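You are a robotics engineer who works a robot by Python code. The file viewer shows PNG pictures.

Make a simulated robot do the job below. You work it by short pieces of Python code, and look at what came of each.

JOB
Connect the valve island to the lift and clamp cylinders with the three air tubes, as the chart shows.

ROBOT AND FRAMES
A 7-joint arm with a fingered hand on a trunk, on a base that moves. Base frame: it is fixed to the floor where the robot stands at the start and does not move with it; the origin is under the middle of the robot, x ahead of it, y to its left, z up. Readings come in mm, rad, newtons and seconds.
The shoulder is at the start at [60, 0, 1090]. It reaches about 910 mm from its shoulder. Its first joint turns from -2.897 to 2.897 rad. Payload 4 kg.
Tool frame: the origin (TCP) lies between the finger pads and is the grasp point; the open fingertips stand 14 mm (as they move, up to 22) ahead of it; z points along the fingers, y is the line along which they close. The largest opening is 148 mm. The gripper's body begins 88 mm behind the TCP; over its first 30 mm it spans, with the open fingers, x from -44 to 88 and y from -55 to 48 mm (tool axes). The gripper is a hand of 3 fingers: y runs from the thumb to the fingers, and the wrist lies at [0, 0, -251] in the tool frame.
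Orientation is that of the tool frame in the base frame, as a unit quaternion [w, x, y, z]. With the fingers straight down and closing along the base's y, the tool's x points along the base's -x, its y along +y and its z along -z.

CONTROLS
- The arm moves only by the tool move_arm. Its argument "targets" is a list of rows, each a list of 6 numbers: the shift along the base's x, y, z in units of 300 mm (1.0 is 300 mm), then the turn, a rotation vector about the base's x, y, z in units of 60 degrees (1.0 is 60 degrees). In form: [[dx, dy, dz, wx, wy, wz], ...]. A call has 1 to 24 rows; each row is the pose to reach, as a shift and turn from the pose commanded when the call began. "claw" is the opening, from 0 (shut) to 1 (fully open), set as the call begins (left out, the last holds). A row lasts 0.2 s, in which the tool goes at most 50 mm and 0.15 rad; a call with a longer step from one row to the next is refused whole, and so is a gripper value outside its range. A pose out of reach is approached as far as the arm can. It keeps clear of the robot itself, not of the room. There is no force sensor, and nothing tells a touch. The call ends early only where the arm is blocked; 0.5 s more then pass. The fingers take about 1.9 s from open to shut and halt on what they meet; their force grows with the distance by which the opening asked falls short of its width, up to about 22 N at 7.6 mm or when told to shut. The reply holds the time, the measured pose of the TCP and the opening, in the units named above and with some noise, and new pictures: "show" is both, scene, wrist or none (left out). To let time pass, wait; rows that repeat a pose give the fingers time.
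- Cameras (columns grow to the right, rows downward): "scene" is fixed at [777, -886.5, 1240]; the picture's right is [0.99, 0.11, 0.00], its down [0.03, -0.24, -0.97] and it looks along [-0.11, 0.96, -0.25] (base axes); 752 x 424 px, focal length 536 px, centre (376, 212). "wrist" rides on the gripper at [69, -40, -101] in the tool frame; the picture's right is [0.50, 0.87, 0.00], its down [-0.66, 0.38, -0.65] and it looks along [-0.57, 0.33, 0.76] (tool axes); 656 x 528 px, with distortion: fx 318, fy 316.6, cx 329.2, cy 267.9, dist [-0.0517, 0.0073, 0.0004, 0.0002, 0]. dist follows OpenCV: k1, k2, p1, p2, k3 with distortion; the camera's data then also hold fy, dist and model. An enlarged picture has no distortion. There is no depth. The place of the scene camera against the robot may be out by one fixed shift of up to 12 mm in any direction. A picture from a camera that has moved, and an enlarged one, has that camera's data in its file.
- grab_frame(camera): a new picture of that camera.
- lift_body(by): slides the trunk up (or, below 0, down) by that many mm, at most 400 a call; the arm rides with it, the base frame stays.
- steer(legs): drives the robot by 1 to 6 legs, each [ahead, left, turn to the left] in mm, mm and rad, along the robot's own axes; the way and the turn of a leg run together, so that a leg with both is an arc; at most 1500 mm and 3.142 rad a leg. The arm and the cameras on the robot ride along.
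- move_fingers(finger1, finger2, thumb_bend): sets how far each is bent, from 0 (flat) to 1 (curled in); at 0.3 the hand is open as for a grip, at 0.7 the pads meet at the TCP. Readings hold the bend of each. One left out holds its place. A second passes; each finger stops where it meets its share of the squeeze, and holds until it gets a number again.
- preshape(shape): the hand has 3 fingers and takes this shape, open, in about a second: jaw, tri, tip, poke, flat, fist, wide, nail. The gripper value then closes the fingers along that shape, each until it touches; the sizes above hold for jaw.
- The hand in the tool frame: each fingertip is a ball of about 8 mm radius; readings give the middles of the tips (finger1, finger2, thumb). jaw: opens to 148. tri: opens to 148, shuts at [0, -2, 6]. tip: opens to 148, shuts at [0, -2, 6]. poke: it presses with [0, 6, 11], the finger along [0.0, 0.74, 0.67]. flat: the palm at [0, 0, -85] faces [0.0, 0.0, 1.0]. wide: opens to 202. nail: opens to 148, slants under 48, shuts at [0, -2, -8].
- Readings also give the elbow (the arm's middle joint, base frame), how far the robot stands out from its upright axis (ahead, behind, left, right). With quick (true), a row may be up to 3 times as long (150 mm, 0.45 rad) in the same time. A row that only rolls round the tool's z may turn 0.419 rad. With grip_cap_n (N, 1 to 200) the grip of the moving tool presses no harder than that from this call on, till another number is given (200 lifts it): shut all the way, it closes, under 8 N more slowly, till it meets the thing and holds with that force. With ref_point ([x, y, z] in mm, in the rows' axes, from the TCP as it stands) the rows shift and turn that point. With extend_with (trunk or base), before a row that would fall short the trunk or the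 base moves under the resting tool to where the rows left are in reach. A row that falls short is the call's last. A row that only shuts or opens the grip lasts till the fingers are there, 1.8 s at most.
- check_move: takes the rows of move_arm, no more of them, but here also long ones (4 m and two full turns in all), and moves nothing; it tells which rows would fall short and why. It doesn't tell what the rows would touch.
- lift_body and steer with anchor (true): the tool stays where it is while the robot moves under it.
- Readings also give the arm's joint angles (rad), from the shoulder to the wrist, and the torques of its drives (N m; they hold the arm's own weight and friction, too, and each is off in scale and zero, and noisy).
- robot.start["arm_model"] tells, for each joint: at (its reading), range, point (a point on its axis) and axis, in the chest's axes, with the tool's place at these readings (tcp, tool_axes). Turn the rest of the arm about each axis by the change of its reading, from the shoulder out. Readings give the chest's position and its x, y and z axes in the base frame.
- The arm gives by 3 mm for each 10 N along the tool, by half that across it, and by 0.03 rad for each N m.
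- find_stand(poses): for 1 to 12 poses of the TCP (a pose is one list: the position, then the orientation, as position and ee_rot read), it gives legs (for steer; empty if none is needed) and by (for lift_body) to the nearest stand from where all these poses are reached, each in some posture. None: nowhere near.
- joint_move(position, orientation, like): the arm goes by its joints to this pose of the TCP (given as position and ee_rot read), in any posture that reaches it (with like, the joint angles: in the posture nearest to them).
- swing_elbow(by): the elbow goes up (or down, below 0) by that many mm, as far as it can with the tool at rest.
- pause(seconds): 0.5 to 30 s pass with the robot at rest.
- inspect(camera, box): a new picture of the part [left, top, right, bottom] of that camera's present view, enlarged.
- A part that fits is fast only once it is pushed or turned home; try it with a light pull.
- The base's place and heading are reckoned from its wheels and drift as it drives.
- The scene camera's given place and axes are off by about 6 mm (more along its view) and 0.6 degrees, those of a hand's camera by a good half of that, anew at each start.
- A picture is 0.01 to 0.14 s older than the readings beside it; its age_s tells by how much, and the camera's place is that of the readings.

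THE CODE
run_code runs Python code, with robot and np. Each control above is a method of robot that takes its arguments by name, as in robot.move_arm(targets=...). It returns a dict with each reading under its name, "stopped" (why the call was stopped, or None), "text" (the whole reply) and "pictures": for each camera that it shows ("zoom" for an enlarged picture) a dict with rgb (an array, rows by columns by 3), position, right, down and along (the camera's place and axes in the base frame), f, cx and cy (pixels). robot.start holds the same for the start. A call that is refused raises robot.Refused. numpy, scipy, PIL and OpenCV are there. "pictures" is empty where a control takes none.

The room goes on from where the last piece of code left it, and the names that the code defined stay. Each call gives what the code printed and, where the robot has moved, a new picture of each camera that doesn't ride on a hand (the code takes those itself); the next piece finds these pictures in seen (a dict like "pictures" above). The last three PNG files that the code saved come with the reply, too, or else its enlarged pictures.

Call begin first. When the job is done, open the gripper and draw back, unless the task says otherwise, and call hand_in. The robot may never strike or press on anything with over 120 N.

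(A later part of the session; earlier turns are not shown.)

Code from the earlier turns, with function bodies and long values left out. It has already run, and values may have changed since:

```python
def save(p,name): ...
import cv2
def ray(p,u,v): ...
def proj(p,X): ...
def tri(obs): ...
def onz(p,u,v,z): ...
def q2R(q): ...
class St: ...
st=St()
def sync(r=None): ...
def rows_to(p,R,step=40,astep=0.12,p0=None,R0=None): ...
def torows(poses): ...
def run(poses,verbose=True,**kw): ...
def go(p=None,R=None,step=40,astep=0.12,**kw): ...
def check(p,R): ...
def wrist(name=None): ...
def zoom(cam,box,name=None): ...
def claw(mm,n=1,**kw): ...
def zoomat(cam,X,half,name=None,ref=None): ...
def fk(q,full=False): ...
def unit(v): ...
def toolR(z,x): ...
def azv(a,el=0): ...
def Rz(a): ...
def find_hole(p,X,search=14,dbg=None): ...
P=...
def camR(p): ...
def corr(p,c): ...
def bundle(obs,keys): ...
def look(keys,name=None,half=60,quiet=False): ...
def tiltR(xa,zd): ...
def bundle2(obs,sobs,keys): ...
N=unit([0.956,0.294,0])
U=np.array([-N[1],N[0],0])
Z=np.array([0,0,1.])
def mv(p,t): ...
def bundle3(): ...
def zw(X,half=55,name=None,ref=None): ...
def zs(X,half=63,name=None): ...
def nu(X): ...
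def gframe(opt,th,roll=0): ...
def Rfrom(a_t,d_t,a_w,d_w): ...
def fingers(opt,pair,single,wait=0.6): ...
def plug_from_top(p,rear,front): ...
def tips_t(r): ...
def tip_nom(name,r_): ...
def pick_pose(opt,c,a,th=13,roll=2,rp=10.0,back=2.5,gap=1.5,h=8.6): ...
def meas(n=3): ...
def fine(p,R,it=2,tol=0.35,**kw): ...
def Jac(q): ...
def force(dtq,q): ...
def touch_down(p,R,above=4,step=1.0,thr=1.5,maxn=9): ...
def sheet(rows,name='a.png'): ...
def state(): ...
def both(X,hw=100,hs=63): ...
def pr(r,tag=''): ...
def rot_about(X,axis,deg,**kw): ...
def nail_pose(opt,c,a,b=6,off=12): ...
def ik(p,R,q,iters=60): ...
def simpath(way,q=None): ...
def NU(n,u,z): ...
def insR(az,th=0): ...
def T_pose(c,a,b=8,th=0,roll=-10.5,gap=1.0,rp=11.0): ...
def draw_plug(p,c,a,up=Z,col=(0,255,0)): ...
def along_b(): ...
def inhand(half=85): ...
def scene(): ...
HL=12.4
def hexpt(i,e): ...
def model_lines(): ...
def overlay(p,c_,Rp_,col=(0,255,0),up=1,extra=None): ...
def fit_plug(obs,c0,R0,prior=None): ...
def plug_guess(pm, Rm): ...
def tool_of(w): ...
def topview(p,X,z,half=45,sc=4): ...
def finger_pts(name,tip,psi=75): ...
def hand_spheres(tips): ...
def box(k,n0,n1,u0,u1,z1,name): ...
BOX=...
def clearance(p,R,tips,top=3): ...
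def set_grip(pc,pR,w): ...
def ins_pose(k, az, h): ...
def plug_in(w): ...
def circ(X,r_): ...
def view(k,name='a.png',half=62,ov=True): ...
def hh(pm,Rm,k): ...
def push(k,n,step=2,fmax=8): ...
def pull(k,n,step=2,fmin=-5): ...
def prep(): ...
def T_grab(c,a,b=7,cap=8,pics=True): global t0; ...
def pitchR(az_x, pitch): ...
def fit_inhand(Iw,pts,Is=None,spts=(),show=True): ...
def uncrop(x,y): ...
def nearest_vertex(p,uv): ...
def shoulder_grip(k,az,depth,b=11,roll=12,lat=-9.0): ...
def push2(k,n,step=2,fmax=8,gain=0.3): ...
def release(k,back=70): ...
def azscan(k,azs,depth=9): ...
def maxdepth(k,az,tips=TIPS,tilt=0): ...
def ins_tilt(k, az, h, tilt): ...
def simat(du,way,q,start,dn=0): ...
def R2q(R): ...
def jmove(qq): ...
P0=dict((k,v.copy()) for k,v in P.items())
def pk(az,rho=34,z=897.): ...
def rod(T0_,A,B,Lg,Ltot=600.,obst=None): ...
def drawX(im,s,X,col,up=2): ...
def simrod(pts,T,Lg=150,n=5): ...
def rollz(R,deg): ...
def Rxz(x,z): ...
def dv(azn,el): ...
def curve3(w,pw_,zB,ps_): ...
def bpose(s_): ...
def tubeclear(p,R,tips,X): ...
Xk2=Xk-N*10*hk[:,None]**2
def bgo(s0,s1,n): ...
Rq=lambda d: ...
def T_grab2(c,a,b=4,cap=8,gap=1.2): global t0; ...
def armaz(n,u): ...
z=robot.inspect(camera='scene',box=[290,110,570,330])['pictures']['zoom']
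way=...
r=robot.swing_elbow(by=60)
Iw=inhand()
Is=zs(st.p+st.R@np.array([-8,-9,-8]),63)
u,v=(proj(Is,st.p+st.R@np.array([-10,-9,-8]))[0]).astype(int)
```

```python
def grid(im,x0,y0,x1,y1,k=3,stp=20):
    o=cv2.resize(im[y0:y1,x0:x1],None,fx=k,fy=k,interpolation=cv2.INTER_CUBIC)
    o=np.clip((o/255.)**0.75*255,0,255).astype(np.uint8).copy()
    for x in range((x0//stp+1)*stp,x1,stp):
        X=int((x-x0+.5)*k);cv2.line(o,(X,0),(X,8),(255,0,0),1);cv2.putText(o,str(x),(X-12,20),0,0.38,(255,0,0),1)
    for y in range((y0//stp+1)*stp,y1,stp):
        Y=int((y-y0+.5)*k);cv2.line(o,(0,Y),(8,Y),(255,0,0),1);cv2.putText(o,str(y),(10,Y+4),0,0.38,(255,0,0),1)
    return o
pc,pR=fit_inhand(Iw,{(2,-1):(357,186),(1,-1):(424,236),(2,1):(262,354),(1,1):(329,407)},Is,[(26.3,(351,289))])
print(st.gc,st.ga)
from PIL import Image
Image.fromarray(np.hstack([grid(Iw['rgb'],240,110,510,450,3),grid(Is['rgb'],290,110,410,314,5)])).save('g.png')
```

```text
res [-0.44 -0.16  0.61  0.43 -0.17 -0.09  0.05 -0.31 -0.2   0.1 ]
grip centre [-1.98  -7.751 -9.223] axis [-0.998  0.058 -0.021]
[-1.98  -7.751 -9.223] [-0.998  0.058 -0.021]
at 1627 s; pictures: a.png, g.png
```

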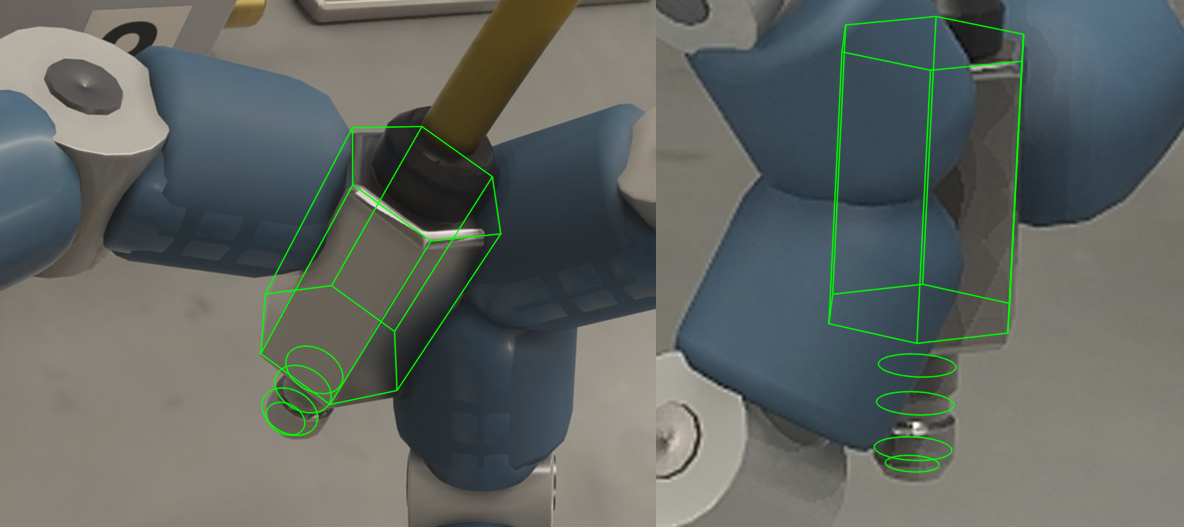

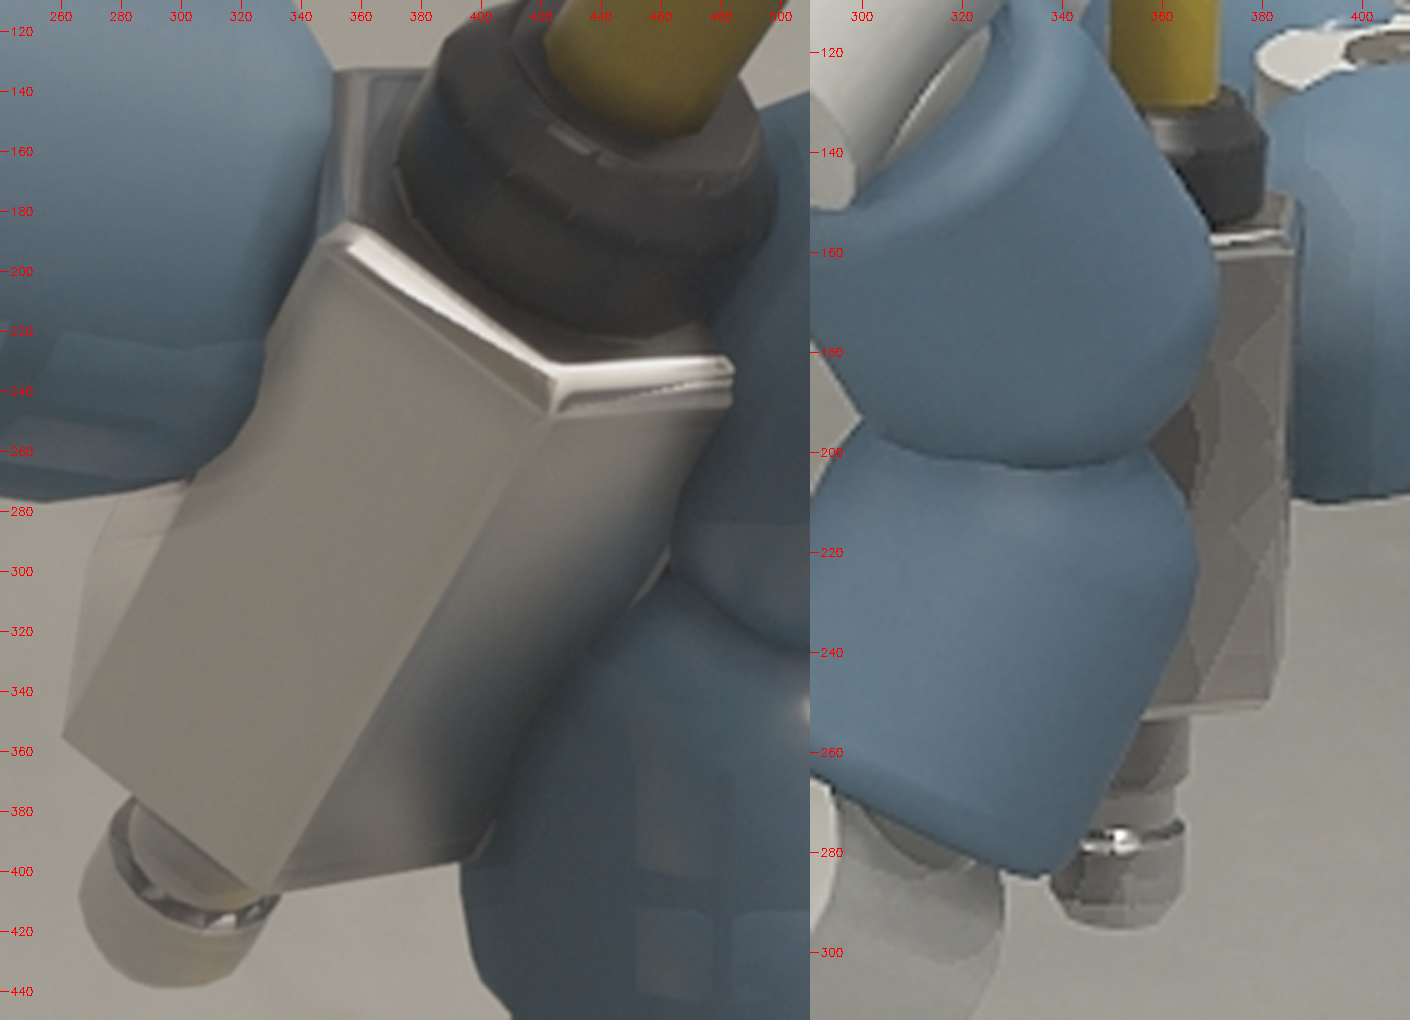

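```python
pc,pR=fit_inhand(Iw,{(2,-1):(353,184),(1,-1):(424,237),(2,1):(260,355),(1,1):(329,408),(3,-1):(351,131),(0,1):(399,396),HL+8.3:(306,394)},Is,[(26.3,(351.5,292)),(HL+8.3,(351.5,275.5))])
K='1';print(st.gc,st.ga,st.tips.round(1))
for az in (-30,-40,-45,-50,-60):
    print(az,[maxdepth(K,az,st.tips,t) for t in (0,4,8)])
p,R=ins_pose(K,-45,10);print(nu(p),R.round(2))
```

```text
res [-0.3   0.01  0.19  0.25  0.16 -0.03 -0.03 -0.25  0.11 -0.05 -0.26 -0.21 -0.11 -0.11 -0.48  0.71 -0.08 -0.24]
grip centre [-3.173 -7.207 -8.252] axis [-0.997  0.069 -0.042]
[-3.173 -7.207 -8.252] [-0.997  0.069 -0.042] [[  6.    4.   -8.3]
 [ -4.    6.3  -9.2]
 [  0.  -20.8  -8. ]]
-30 [(np.float64(-0.5), ('manif', 'finger2.1')), (np.float64(0.5), ('manif', 'finger2.1')), (np.float64(2.5), ('manif', 'finger2.1'))]
-40 [(np.float64(0.5), ('manif', 'finger2.1')), (np.float64(2.5), ('manif', 'finger2.1')), (np.float64(4.0), ('manif', 'finger2.1'))]
-45 [(np.float64(2.0), ('manif', 'finger2.1')), (np.float64(3.5), ('manif', 'finger2.1')), (np.float64(5.0), ('manif', 'finger2.1'))]
-50 [(np.float64(2.5), ('manif', 'finger2.1')), (np.float64(4.0), ('manif', 'finger2.1')), (np.float64(5.5), ('manif', 'finger2.1'))]
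-60 [(np.float64(3.0), ('manif', 'finger2.1')), (np.float64(4.5), ('manif', 'finger2.1')), (np.float64(5.5), ('port1', 'finger2.0'))]
[ 731.201 -254.712  983.482] [[-0.07 -0.46  0.88]
 [-0.04 -0.88 -0.47]
 [ 1.   -0.07  0.04]]
at 1627 s; pictures: a.png
```

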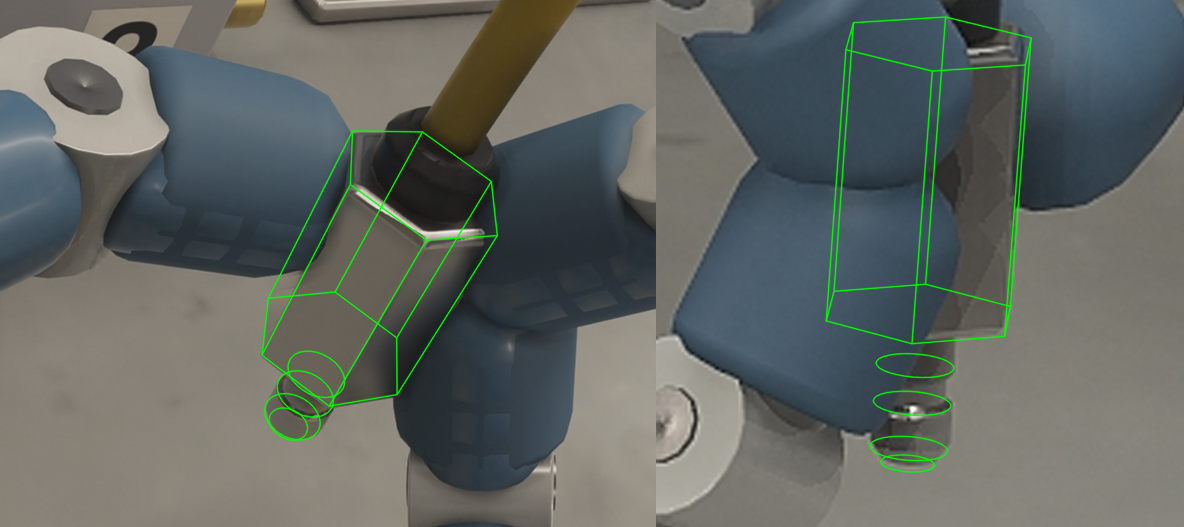

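```python
for b in BOX: print(b)
for az in (-45,-55,-65,-75):
    for t in (0,4,8):
        print(az,t,[ (d,clearance(*ins_tilt(K,az,-d,t),st.tips,2)) for d in (5,7)])
```

```text
(array([ 712.612, -361.926,  800.   ]), array([ 748.612, -217.926,  934.5  ]), 'manif')
(array([ 748.612, -359.926,  800.   ]), array([ 805.612, -219.926,  932.   ]), 'valves')
(array([ 761.612, -328.926,  800.   ]), array([ 790.612, -296.926,  955.5  ]), 'sol2')
(array([ 761.612, -257.926,  800.   ]), array([ 790.612, -223.926,  955.5  ]), 'sol1')
(array([ 688.612, -385.926,  800.   ]), array([ 815.612, -193.926,  889.   ]), 'plate')
(array([ 723.612, -385.926,  800.   ]), array([ 737.612, -361.926,  918.   ]), 'silencer')
(array([ 768.444, -499.231,  800.   ]), array([ 812.444, -469.231,  934.5  ]), 'capcA')
(array([ 771.444, -584.231,  800.   ]), array([ 809.444, -499.231,  931.5  ]), 'barrelC')
(array([ 768.444, -614.231,  800.   ]), array([ 812.444, -579.231,  934.5  ]), 'capcB')
(array([ 768.577, -111.092,  800.   ]), array([812.577, -81.092, 934.5  ]), 'caplA')
(array([771.577, -81.092, 800.   ]), array([809.577,   3.908, 931.5  ]), 'barrelL')
(array([768.269,   0.441, 800.   ]), array([812.269,  30.441, 934.5  ]), 'caplB')
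(array([781.269,  30.441, 800.   ]), array([799.269, 105.441, 920.   ]), 'rod')
(array([-1269.388, -2335.926,   800.   ]), array([2730.612, 1664.074,  880.   ]), 'table')
-45 0 [(5, [(-2.3, 'manif', 'finger2.1'), (0.3, 'port1', 'finger2.0')]), (7, [(-3.8, 'manif', 'finger2.1'), (-0.8, 'port1', 'finger2.0')])]
-45 4 [(5, [(-1.0, 'manif', 'finger2.1'), (0.2, 'port1', 'finger2.0')]), (7, [(-2.7, 'manif', 'finger2.1'), (-0.7, 'port1', 'finger2.0')])]
-45 8 [(5, [(0.2, 'manif', 'finger2.1'), (0.3, 'port1', 'finger2.0')]), (7, [(-1.6, 'manif', 'finger2.1'), (-0.7, 'port1', 'finger2.0')])]
-55 0 [(5, [(-1.6, 'manif', 'finger2.1'), (0.3, 'port1', 'finger2.0')]), (7, [(-3.0, 'manif', 'finger2.1'), (-0.8, 'port1', 'finger2.0')])]
-55 4 [(5, [(-0.5, 'manif', 'finger2.1'), (0.2, 'port1', 'finger2.0')]), (7, [(-2.0, 'manif', 'finger2.1'), (-0.7, 'port1', 'finger2.0')])]
-55 8 [(5, [(0.3, 'port1', 'finger2.0'), (0.7, 'manif', 'finger2.1')]), (7, [(-1.0, 'manif', 'finger2.1'), (-0.7, 'port1', 'finger2.0')])]
-65 0 [(5, [(-1.3, 'manif', 'finger2.1'), (0.3, 'port1', 'finger2.0')]), (7, [(-2.6, 'manif', 'finger2.1'), (-0.8, 'port1', 'finger2.0')])]
-65 4 [(5, [(-0.2, 'manif', 'finger2.1'), (0.2, 'port1', 'finger2.0')]), (7, [(-1.7, 'manif', 'finger2.1'), (-0.7, 'port1', 'finger2.0')])]
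-65 8 [(5, [(0.3, 'port1', 'finger2.0'), (0.9, 'manif', 'finger2.1')]), (7, [(-0.8, 'manif', 'finger2.1'), (-0.7, 'port1', 'finger2.0')])]
-75 0 [(5, [(-1.5, 'manif', 'finger2.1'), (0.3, 'port1', 'finger2.0')]), (7, [(-2.8, 'manif', 'finger2.1'), (-0.8, 'port1', 'finger2.0')])]
-75 4 [(5, [(-0.4, 'manif', 'finger2.1'), (0.2, 'port1', 'finger2.0')]), (7, [(-1.9, 'manif', 'finger2.1'), (-0.7, 'port1', 'finger2.0')])]
-75 8 [(5, [(0.3, 'manif', 'finger2.1'), (0.3, 'port1', 'finger2.0')]), (7, [(-0.9, 'manif', 'finger2.1'), (-0.7, 'port1', 'finger2.0')])]
at 1627 s; pictures: none, as the robot has not moved
```

```python
AZ=-52
Xb=np.array([NU(*x) for x in [(731,-290,985),(720,-285,1020),(690,-265,1060),(650,-215,1090),(605,-120,1110),(640,-40,1100),(720,0,1070),(780,13,1020),(790,15,985)]])
Xb=np.concatenate([np.linspace(Xb[i],Xb[i+1],10) for i in range(len(Xb)-1)])
for d in (-12,0,7):
    p,R=ins_tilt(K,AZ,-d,6);print(d,clearance(p,R,st.tips,5),tubeclear(p,R,st.tips,Xb),tubeclear(p,R,st.tips,Xk2))
p,R=ins_tilt(K,AZ,11,3)
for s_ in (120,90,60,45,30,15,0):
    q_=p-N*s_-U*s_*0.1;print(s_,clearance(q_,R,st.tips,2),tubeclear(q_,R,st.tips,Xb))
simpath([(p-N*110-U*15,R),(p,R)])
go(p-N*110-U*15,R,step=15,astep=0.05)
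go(p-N*50-U*5,R,step=12)
w=wrist('w.png');z=robot.inspect(camera='scene',box=[270,90,590,330])['pictures']['zoom'];save(z,'z.png')
```

```text
-12 [(10.7, 'port1', 'finger2.1'), (12.4, 'manif', 'finger2.1'), (21.4, 'sol1', 'thumb_b.1'), (23.9, 'port2', 'finger1.0'), (38.8, 'valves', 'finger2.1')] (25, 'finger1.1') (63, 'cam')
0 [(2.6, 'port1', 'finger2.1'), (3.4, 'manif', 'finger2.1'), (10.2, 'sol1', 'thumb_b.1'), (23.9, 'port2', 'finger1.0'), (29.7, 'plate', 'finger2.2')] (29, 'finger1.1') (68, 'cam')
7 [(-1.7, 'manif', 'finger2.1'), (-0.7, 'port1', 'finger2.0'), (4.4, 'sol1', 'thumb_b.1'), (22.7, 'plate', 'finger2.2'), (23.9, 'port2', 'finger1.0')] (30, 'finger1.1') (70, 'cam')
120 [(48.1, 'table', 'finger2.2'), (84.0, 'manif', 'thumb_b.1')] (47, 'cam')
90 [(48.1, 'table', 'finger2.2'), (60.8, 'manif', 'thumb_b.1')] (32, 'cam')
60 [(42.3, 'port1', 'thumb_b.1'), (44.8, 'manif', 'thumb_b.1')] (31, 'cam')
45 [(36.6, 'port1', 'thumb_b.1'), (41.9, 'manif', 'thumb_b.1')] (37, 'cam')
30 [(31.5, 'manif', 'finger2.1'), (33.4, 'port1', 'thumb_b.0')] (34, 'finger1.1')
15 [(20.6, 'port1', 'finger2.1'), (20.9, 'manif', 'finger2.1')] (28, 'finger1.1')
0 [(9.3, 'port1', 'finger2.1'), (10.4, 'manif', 'finger2.1')] (25, 'finger1.1')
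[673. -74. 985.] [-0.79  0.88 -0.33  2.14  1.21 -1.32  1.54] err 0.0 elbow [ 352.   88. 1278.]
[773. -28. 985.] [-0.72  1.01 -0.33  1.71  1.27 -1.2   1.26] err 0.0 elbow [ 381.   89. 1239.]
t 1627.7 pos [672.0, -74.3, 985.1] err [-0.609  0.015  0.27 ] ea 0.005 open 9.5 q [-0.78, 0.873, -0.319, 2.142, 1.201, -1.33, 1.539]
t 1629.4 pos [725.8, -47.3, 984.6] err [-1.219 -0.18  -0.23 ] ea 0.004 open 9.5 q [-0.745, 0.932, -0.311, 1.918, 1.229, -1.265, 1.389]
at 1629 s; pictures: scene, w.png, z.png
```

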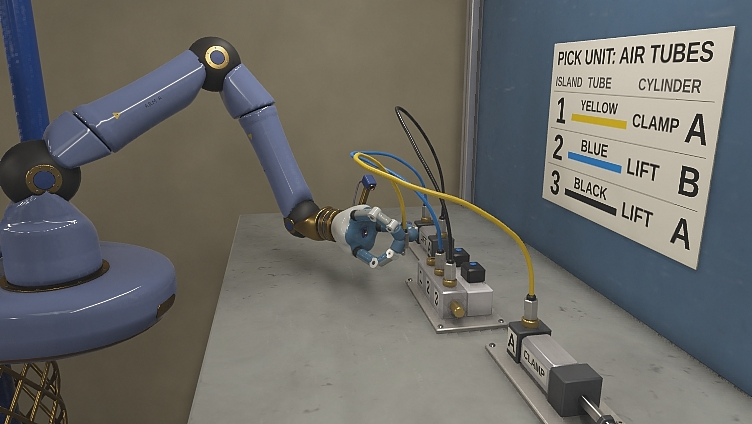

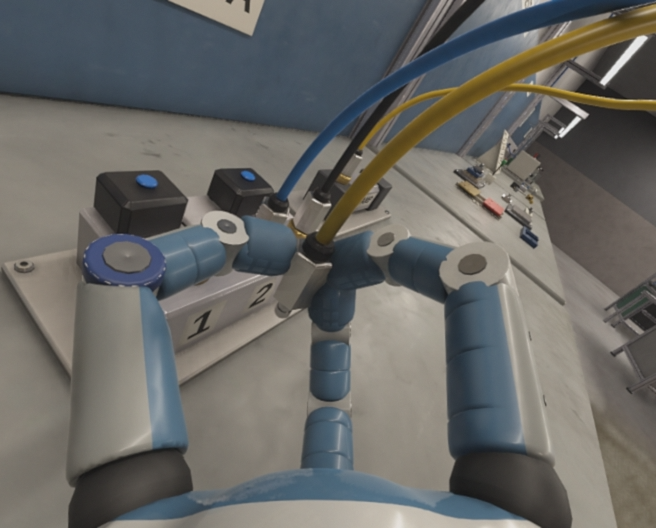

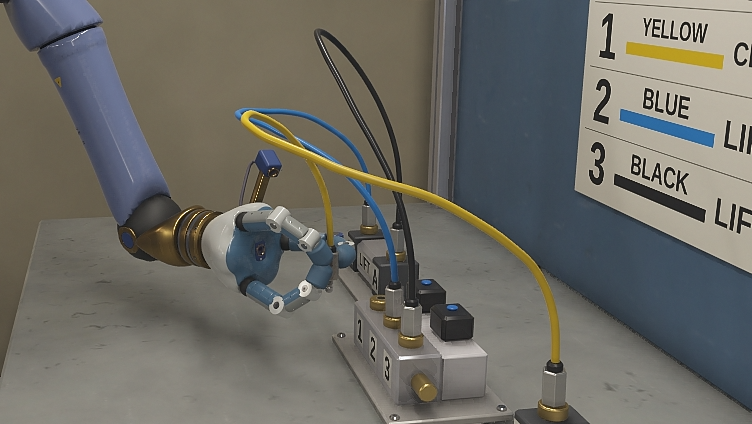

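```python
p,R=ins_tilt(K,AZ,10,3)
go(p-N*15+Z*1,R,step=10,verbose=False)
fine(p,R,step=6)
z,zs_=view(K)
```

```text
fine [773.  -27.1 983.8] err [-0.34   0.544 -0.03 ] rot err [0.184 0.103 0.359] q [-0.705, 1.005, -0.302, 1.707, 1.257, -1.213, 1.262]
tip-port (n,u,z) [-0.85   0.593  9.266] tilt(n,u) deg [-2.292 -1.608]
  hole by wrist [0.068 1.589 0.   ] dia 8.3
at 1636 s; pictures: scene, a.png
```

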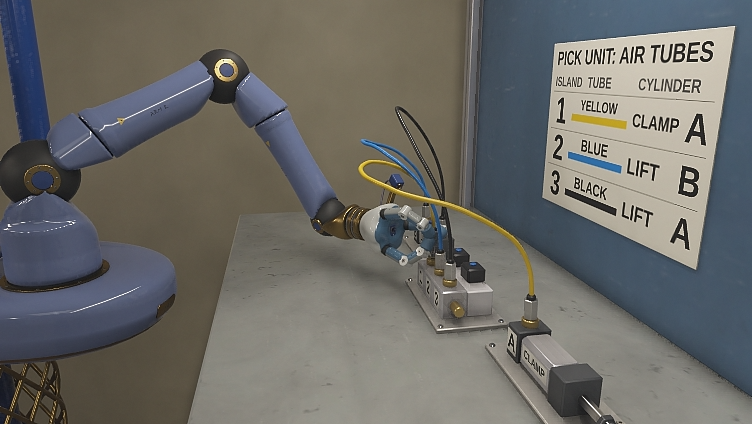

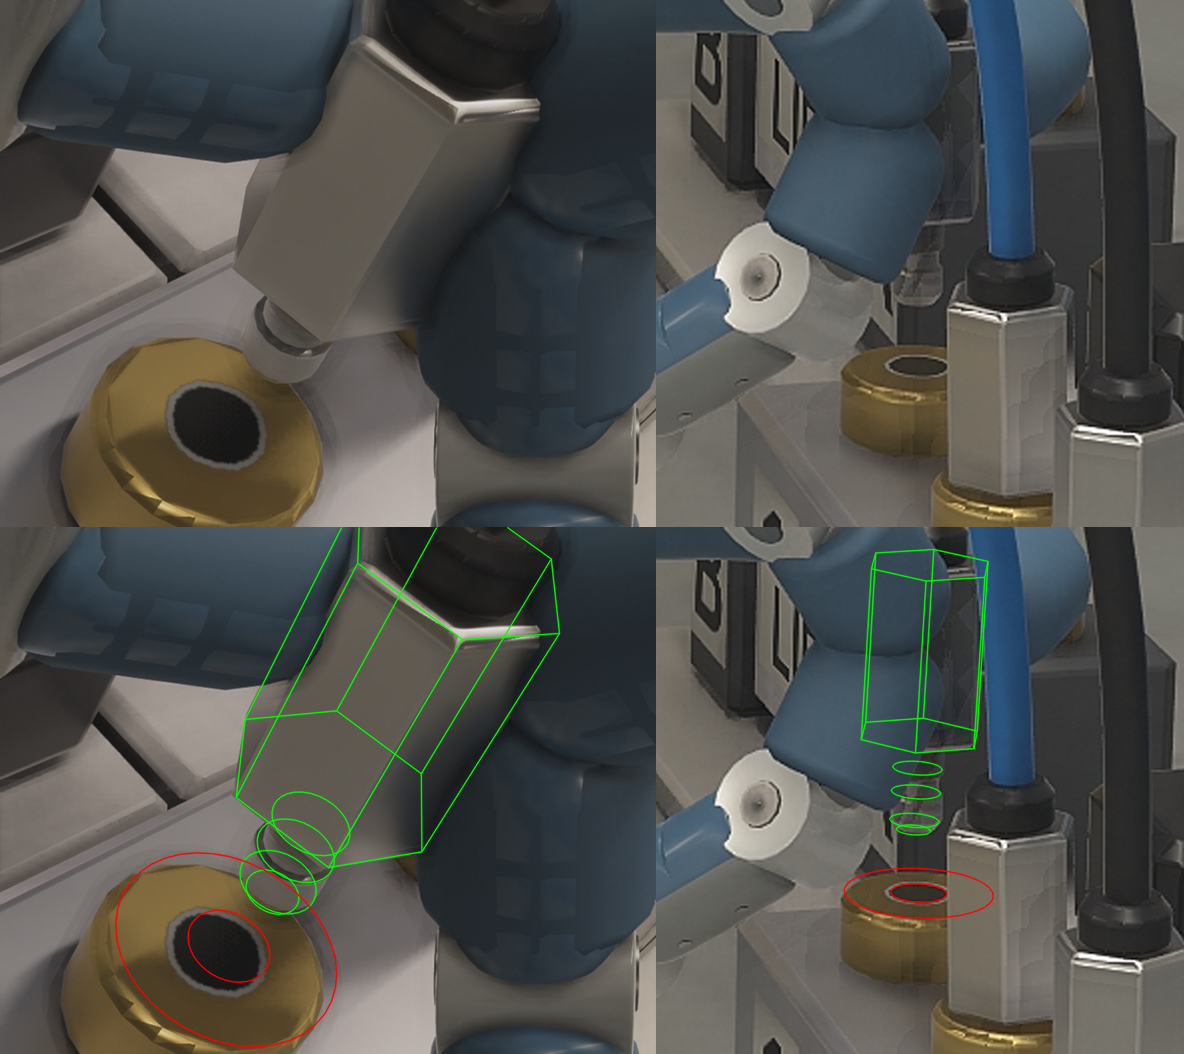

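```python
P[K]=P0[K]+N*0.3+U*0.6-Z*1.0
p,R=ins_tilt(K,AZ,2.5,5)
fine(p,R,step=4,it=3)
z,zs_=view(K)
```

```text
fine [772.4  -26.9  975.55] err [-1.631 -0.764  0.033] rot err [ 0.236 -0.026  0.284] q [-0.705, 1.028, -0.302, 1.696, 1.258, -1.216, 1.241]
tip-port (n,u,z) [-0.843 -0.304  1.887] tilt(n,u) deg [-3.736 -2.89 ]
at 1643 s; pictures: scene, a.png
```

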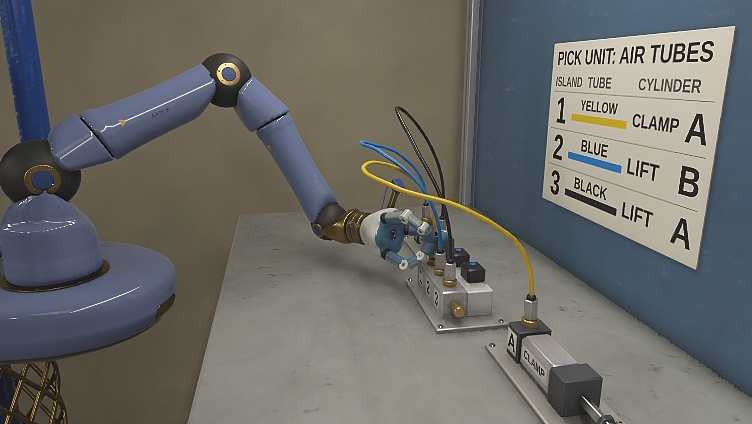

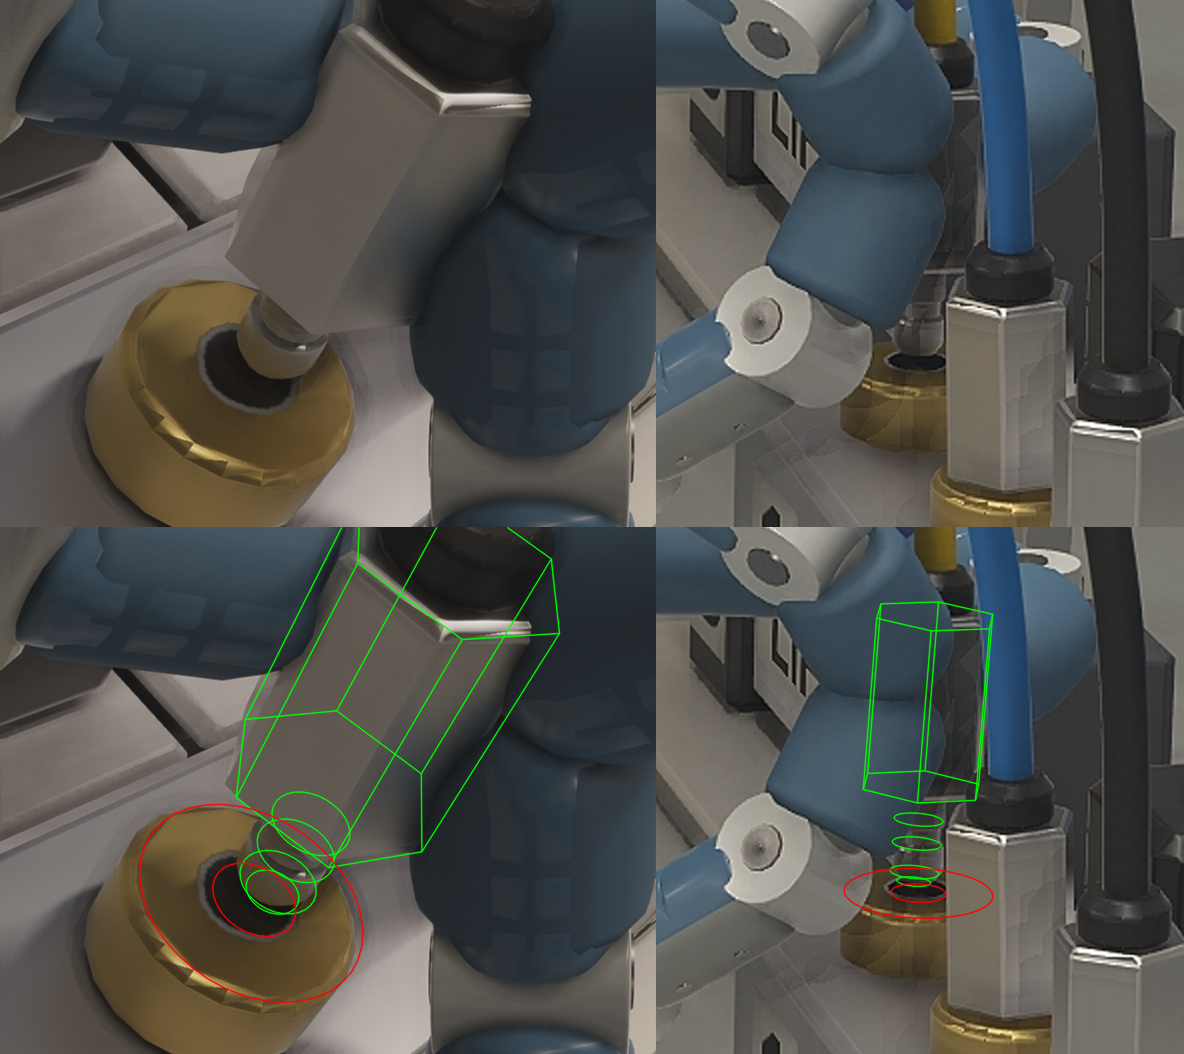

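```python
go(st.p+N*0.4+U*0.7,verbose=False)
meas(3);t0=st.tq.copy()
push(K,3,1.5,4)
z,zs_=view(K)
```

```text
cmd h 1.2 meas [-1.2  0.8  0.4] F [ 0.2 -0.1 -0. ] [[6.0, 4.0, -8.3], [-4.0, 4.8, -8.7], [-0.2, -21.6, -6.9]]
cmd h -0.3 meas [0.2 0.2 0.7] F [ 0.2 -0.1 -0.2] [[6.0, 4.0, -8.3], [-4.0, 4.8, -8.7], [-0.2, -21.6, -6.9]]
cmd h -1.8 meas [ 0.5  0.7 -0.3] F [-0.2 -0.4 -0.1] [[6.0, 4.0, -8.3], [-4.0, 4.8, -8.7], [-0.2, -21.6, -6.9]]
tip-port (n,u,z) [-0.652  1.782 -2.012] tilt(n,u) deg [-3.741 -3.005]
at 1649 s; pictures: scene, a.png
```

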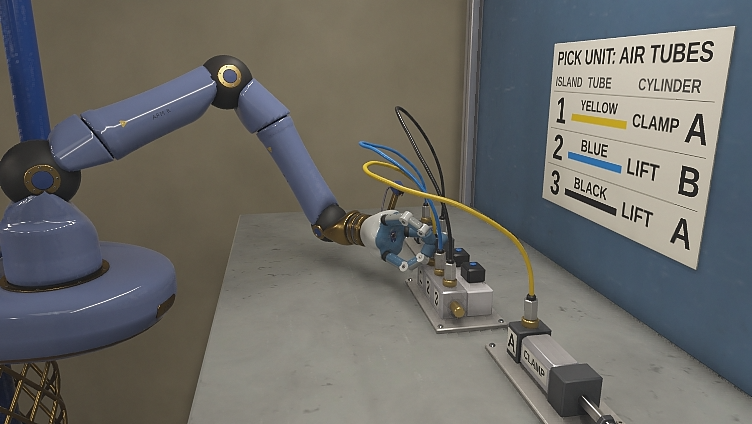

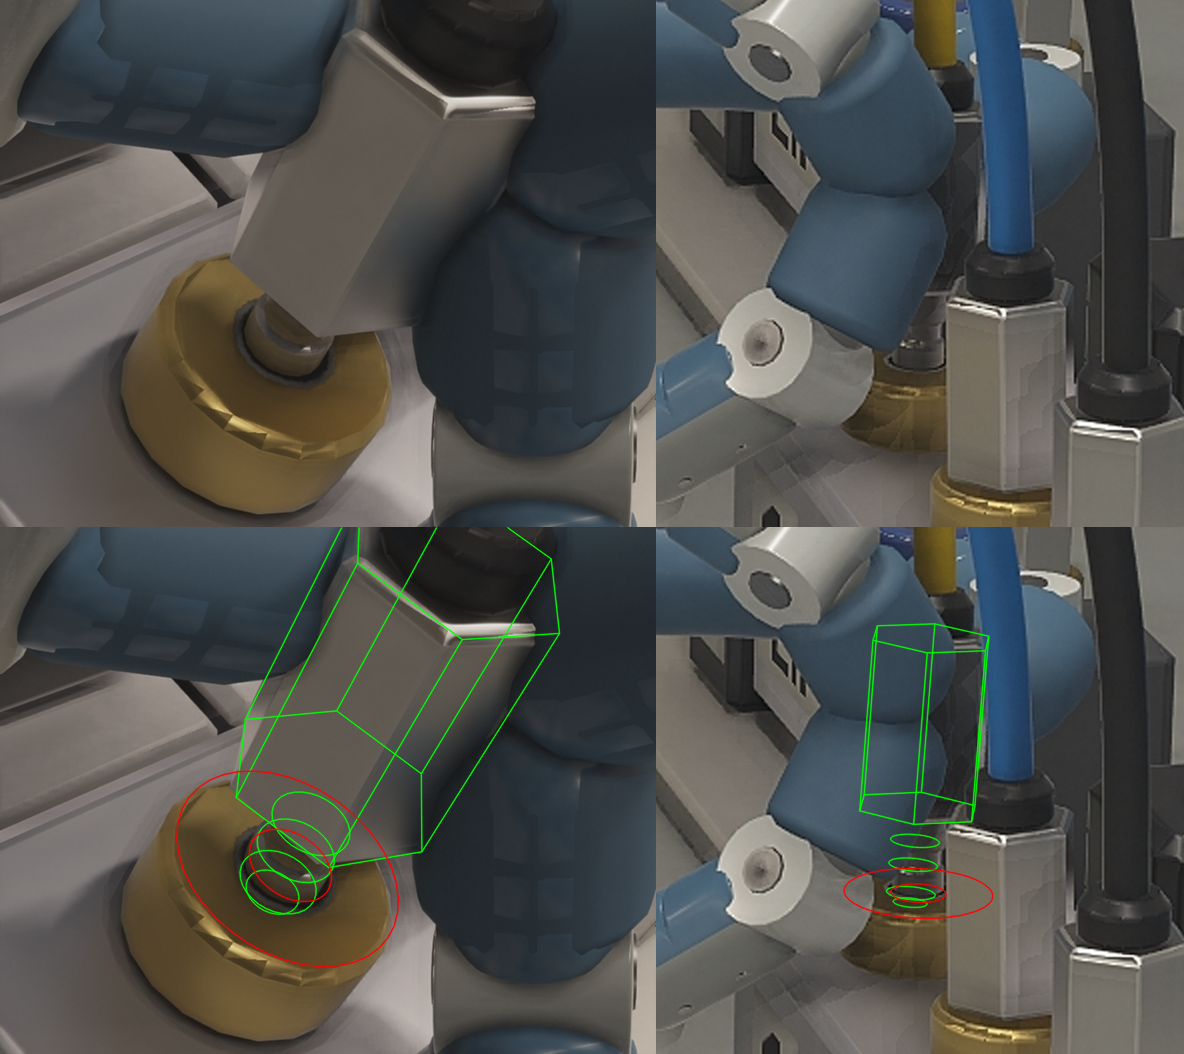

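```python
push2(K,6,1.5,4)
z,zs_=view(K,ov=False)
```

```text
cmd h -3.3 meas [-0.1 -0.5 -1.9] F [0.6 0.5 1.5] [[6.0, 4.0, -8.3], [-4.0, 4.8, -8.7], [-0.2, -21.6, -6.9]]
cmd h -4.8 meas [-0.2  1.4 -3.6] F [1.1 0.4 3.1] [[6.0, 4.0, -8.3], [-4.0, 4.8, -8.7], [0.4, -21.1, -8.2]]
cmd h -6.3 meas [-0.2  1.5 -4.4] F [0.9 0.1 4.7] [[6.0, 4.0, -8.3], [-4.7, 5.7, -9.0], [0.4, -21.1, -8.2]]
tip-port (n,u,z) [-0.926  0.338 -4.836] tilt(n,u) deg [-3.557 -3.001]
at 1654 s; pictures: scene, a.png
```

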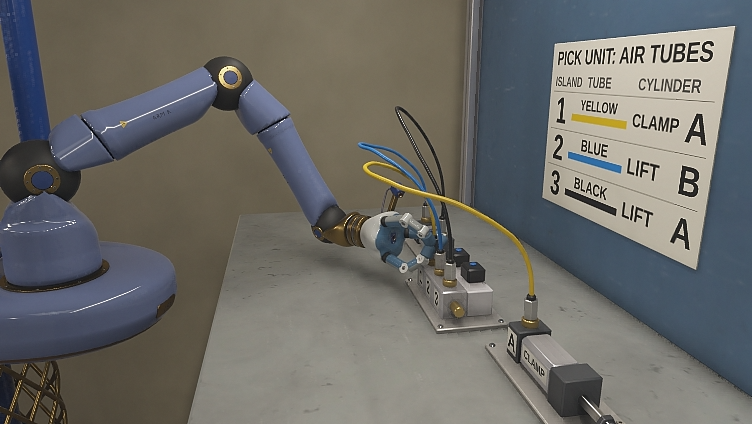

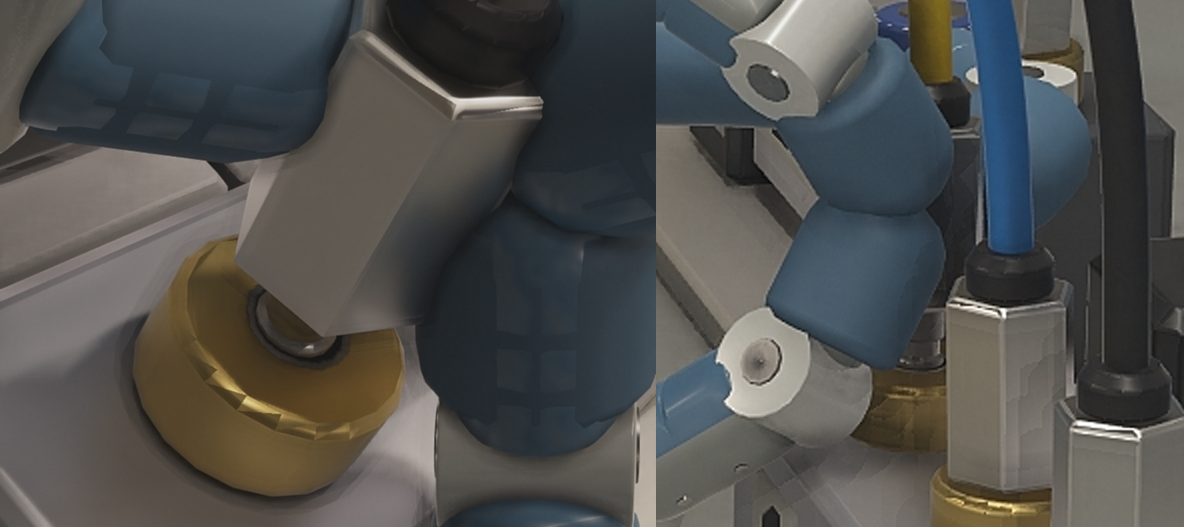

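```python
tip=st.p+st.R@(st.gc+st.ga*26.3)
rot_about(tip,-st.R[:,2],3,astep=0.02)
pm,Rm=meas(3);F=force(st.tq-t0,st.r['joint angles']);print(hh(pm,Rm,K).round(1),nu(F).round(1),st.tips.round(1).tolist())
push2(K,2,1.5,7)
z,zs_=view(K,ov=False)
```

```text
[-0.7  0.9 -4.7] [ 0.9 -0.4  4.3] [[6.0, 4.0, -8.3], [-4.7, 5.7, -9.0], [0.4, -21.1, -8.2]]
cmd h -7.8 meas [-0.4  1.  -5. ] F [1.  0.3 7.8] [[7.0, 3.7, -9.1], [-4.7, 5.7, -9.0], [0.4, -21.1, -8.2]]
tip-port (n,u,z) [-0.985  0.593 -4.762] tilt(n,u) deg [-5.983 -4.86 ]
at 1658 s; pictures: scene, a.png
```

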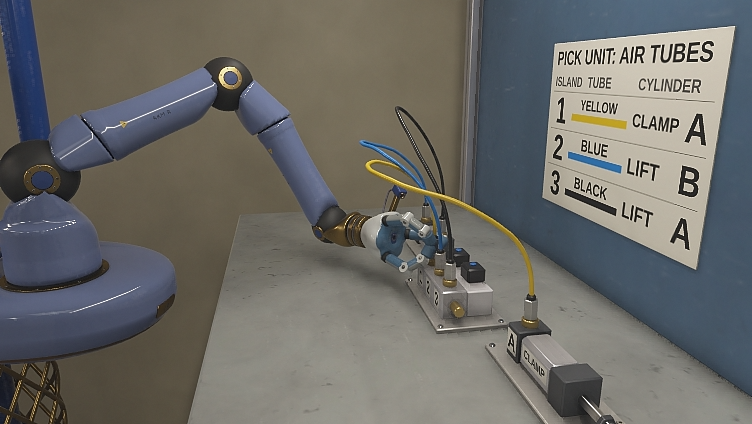

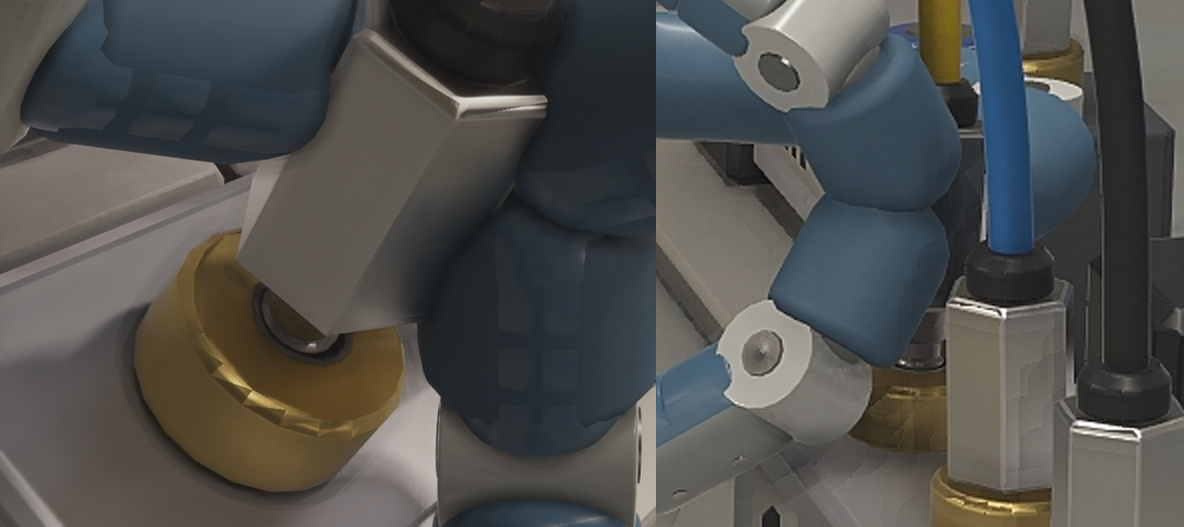

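```python
go(st.p+[0,0,2],verbose=False)
tip=st.p+st.R@(st.gc+st.ga*23.3)
rot_about(tip,-st.R[:,2],-7,astep=0.03)
pm,Rm=meas(3);F=force(st.tq-t0,st.r['joint angles']);print(hh(pm,Rm,K).round(1),nu(F).round(1),st.tips.round(1).tolist())
push2(K,3,1.5,6)
z,zs_=view(K,ov=False)
```

```text
[ 0.6  0.2 -4. ] [-0.2  0.5  3.9] [[6.4, 4.4, -8.8], [-4.7, 5.7, -9.0], [0.4, -21.1, -8.2]]
cmd h -7.4 meas [ 0.2  2.  -3.9] F [-0.2  0.4  7.1] [[7.3, 4.6, -8.6], [-4.7, 5.7, -9.0], [0.4, -21.1, -8.2]]
tip-port (n,u,z) [ 0.42   1.164 -6.625] tilt(n,u) deg [-0.941 -0.675]
at 1663 s; pictures: scene, a.png
```

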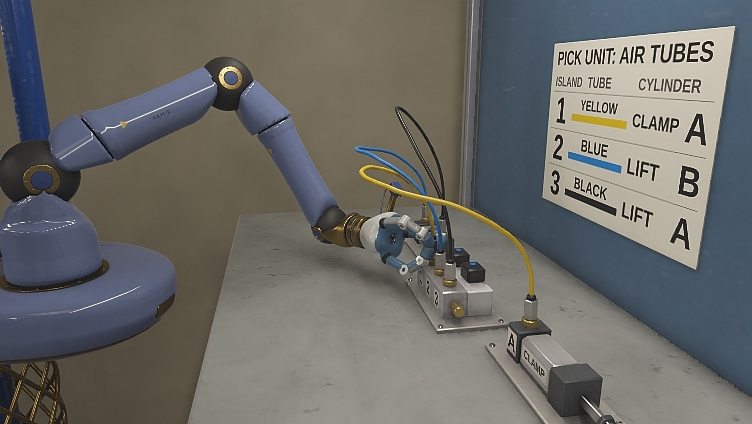

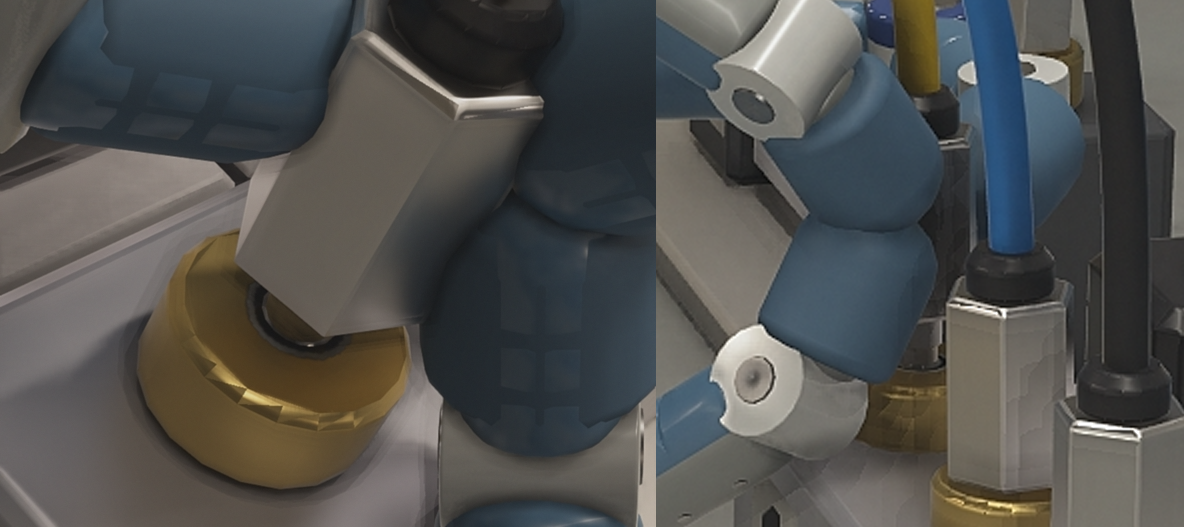

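```python
tip=st.p+st.R@(st.gc+st.ga*22)
for i in range(2):
    rot_about(tip,-st.R[:,2],2,astep=0.03)
    pm,Rm=meas(3);F=force(st.tq-t0,st.r['joint angles']);print(hh(pm,Rm,K).round(1),nu(F).round(1),st.tips.round(1).tolist())
push2(K,2,1.0,7.5)
z,zs_=view(K,ov=False)
```

```text
[-0.6 -0.3 -5.4] [-0.3  1.1  5.6] [[7.3, 4.6, -8.6], [-4.7, 5.7, -9.0], [0.4, -21.1, -8.2]]
[ 0.6  1.5 -5.5] [1.1 0.2 4. ] [[6.4, 4.0, -8.8], [-4.7, 5.7, -9.0], [0.4, -21.1, -8.2]]
cmd h -8.4 meas [ 1.   1.3 -5.7] F [-0.8 -0.1  5.7] [[6.7, 3.5, -8.2], [-4.7, 5.7, -9.0], [0.4, -21.1, -8.2]]
cmd h -9.4 meas [ 0.8  1.3 -6. ] F [-0.4 -0.1  7.7] [[6.7, 3.5, -8.2], [-4.4, 6.2, -9.3], [0.3, -21.2, -7.4]]
tip-port (n,u,z) [ 0.573  2.091 -7.292] tilt(n,u) deg [-3.865 -2.864]
at 1670 s; pictures: scene, a.png
```

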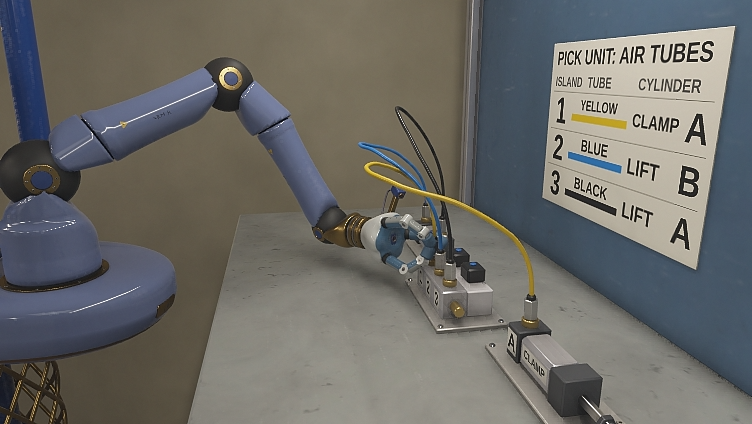

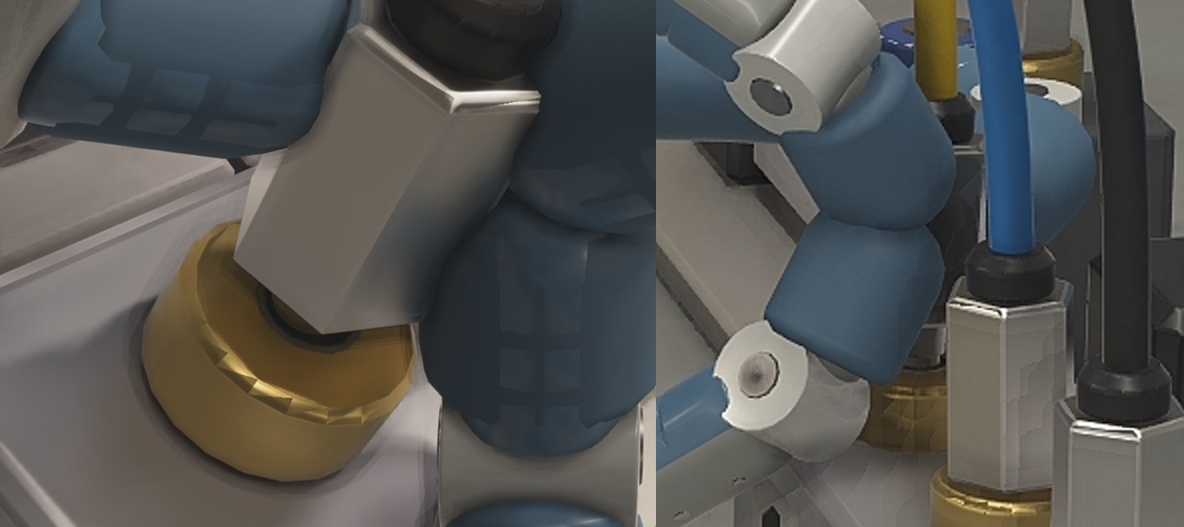

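```python
tip=st.p+st.R@(st.gc+st.ga*21)
rot_about(tip,-st.R[:,2],2.5,astep=0.03)
pm,Rm=meas(3);F=force(st.tq-t0,st.r['joint angles']);print(hh(pm,Rm,K).round(1),nu(F).round(1),st.tips.round(1).tolist())
go(st.p+[0,0,2.5],verbose=False)
pm,Rm=meas(3);F=force(st.tq-t0,st.r['joint angles']);print(hh(pm,Rm,K).round(1),nu(F).round(1),st.tips.round(1).tolist())
A=view(K,ov=False)
claw(8,grip_cap_n=1);go(st.p+[0,0,1],verbose=False)
pm,Rm=meas(2);F=force(st.tq-t0,st.r['joint angles']);print(hh(pm,Rm,K).round(1),nu(F).round(1),st.tips.round(1).tolist())
B=view(K,name='b.png',ov=False)
```

```text
[-0.4  1.7 -7.6] [-1.5 -1.7  6.3] [[6.7, 3.5, -8.2], [-3.9, 6.2, -9.0], [-0.4, -21.6, -7.6]]
[-0.6  1.8 -7.4] [-1.2 -2.4  2.3] [[6.5, 3.9, -9.2], [-3.9, 6.2, -9.0], [-0.4, -21.6, -7.6]]
tip-port (n,u,z) [-0.596  0.648 -8.142] tilt(n,u) deg [-5.723 -4.18 ]
[-0.1  0.2 -6.2] [-1.3 -0.7 -0.9] [[7.2, 5.3, -7.9], [-6.0, 6.6, -7.5], [0.8, -21.5, -7.0]]
tip-port (n,u,z) [-0.537  0.819 -7.595] tilt(n,u) deg [-5.891 -4.32 ]
at 1677 s; pictures: scene, a.png, b.png
```

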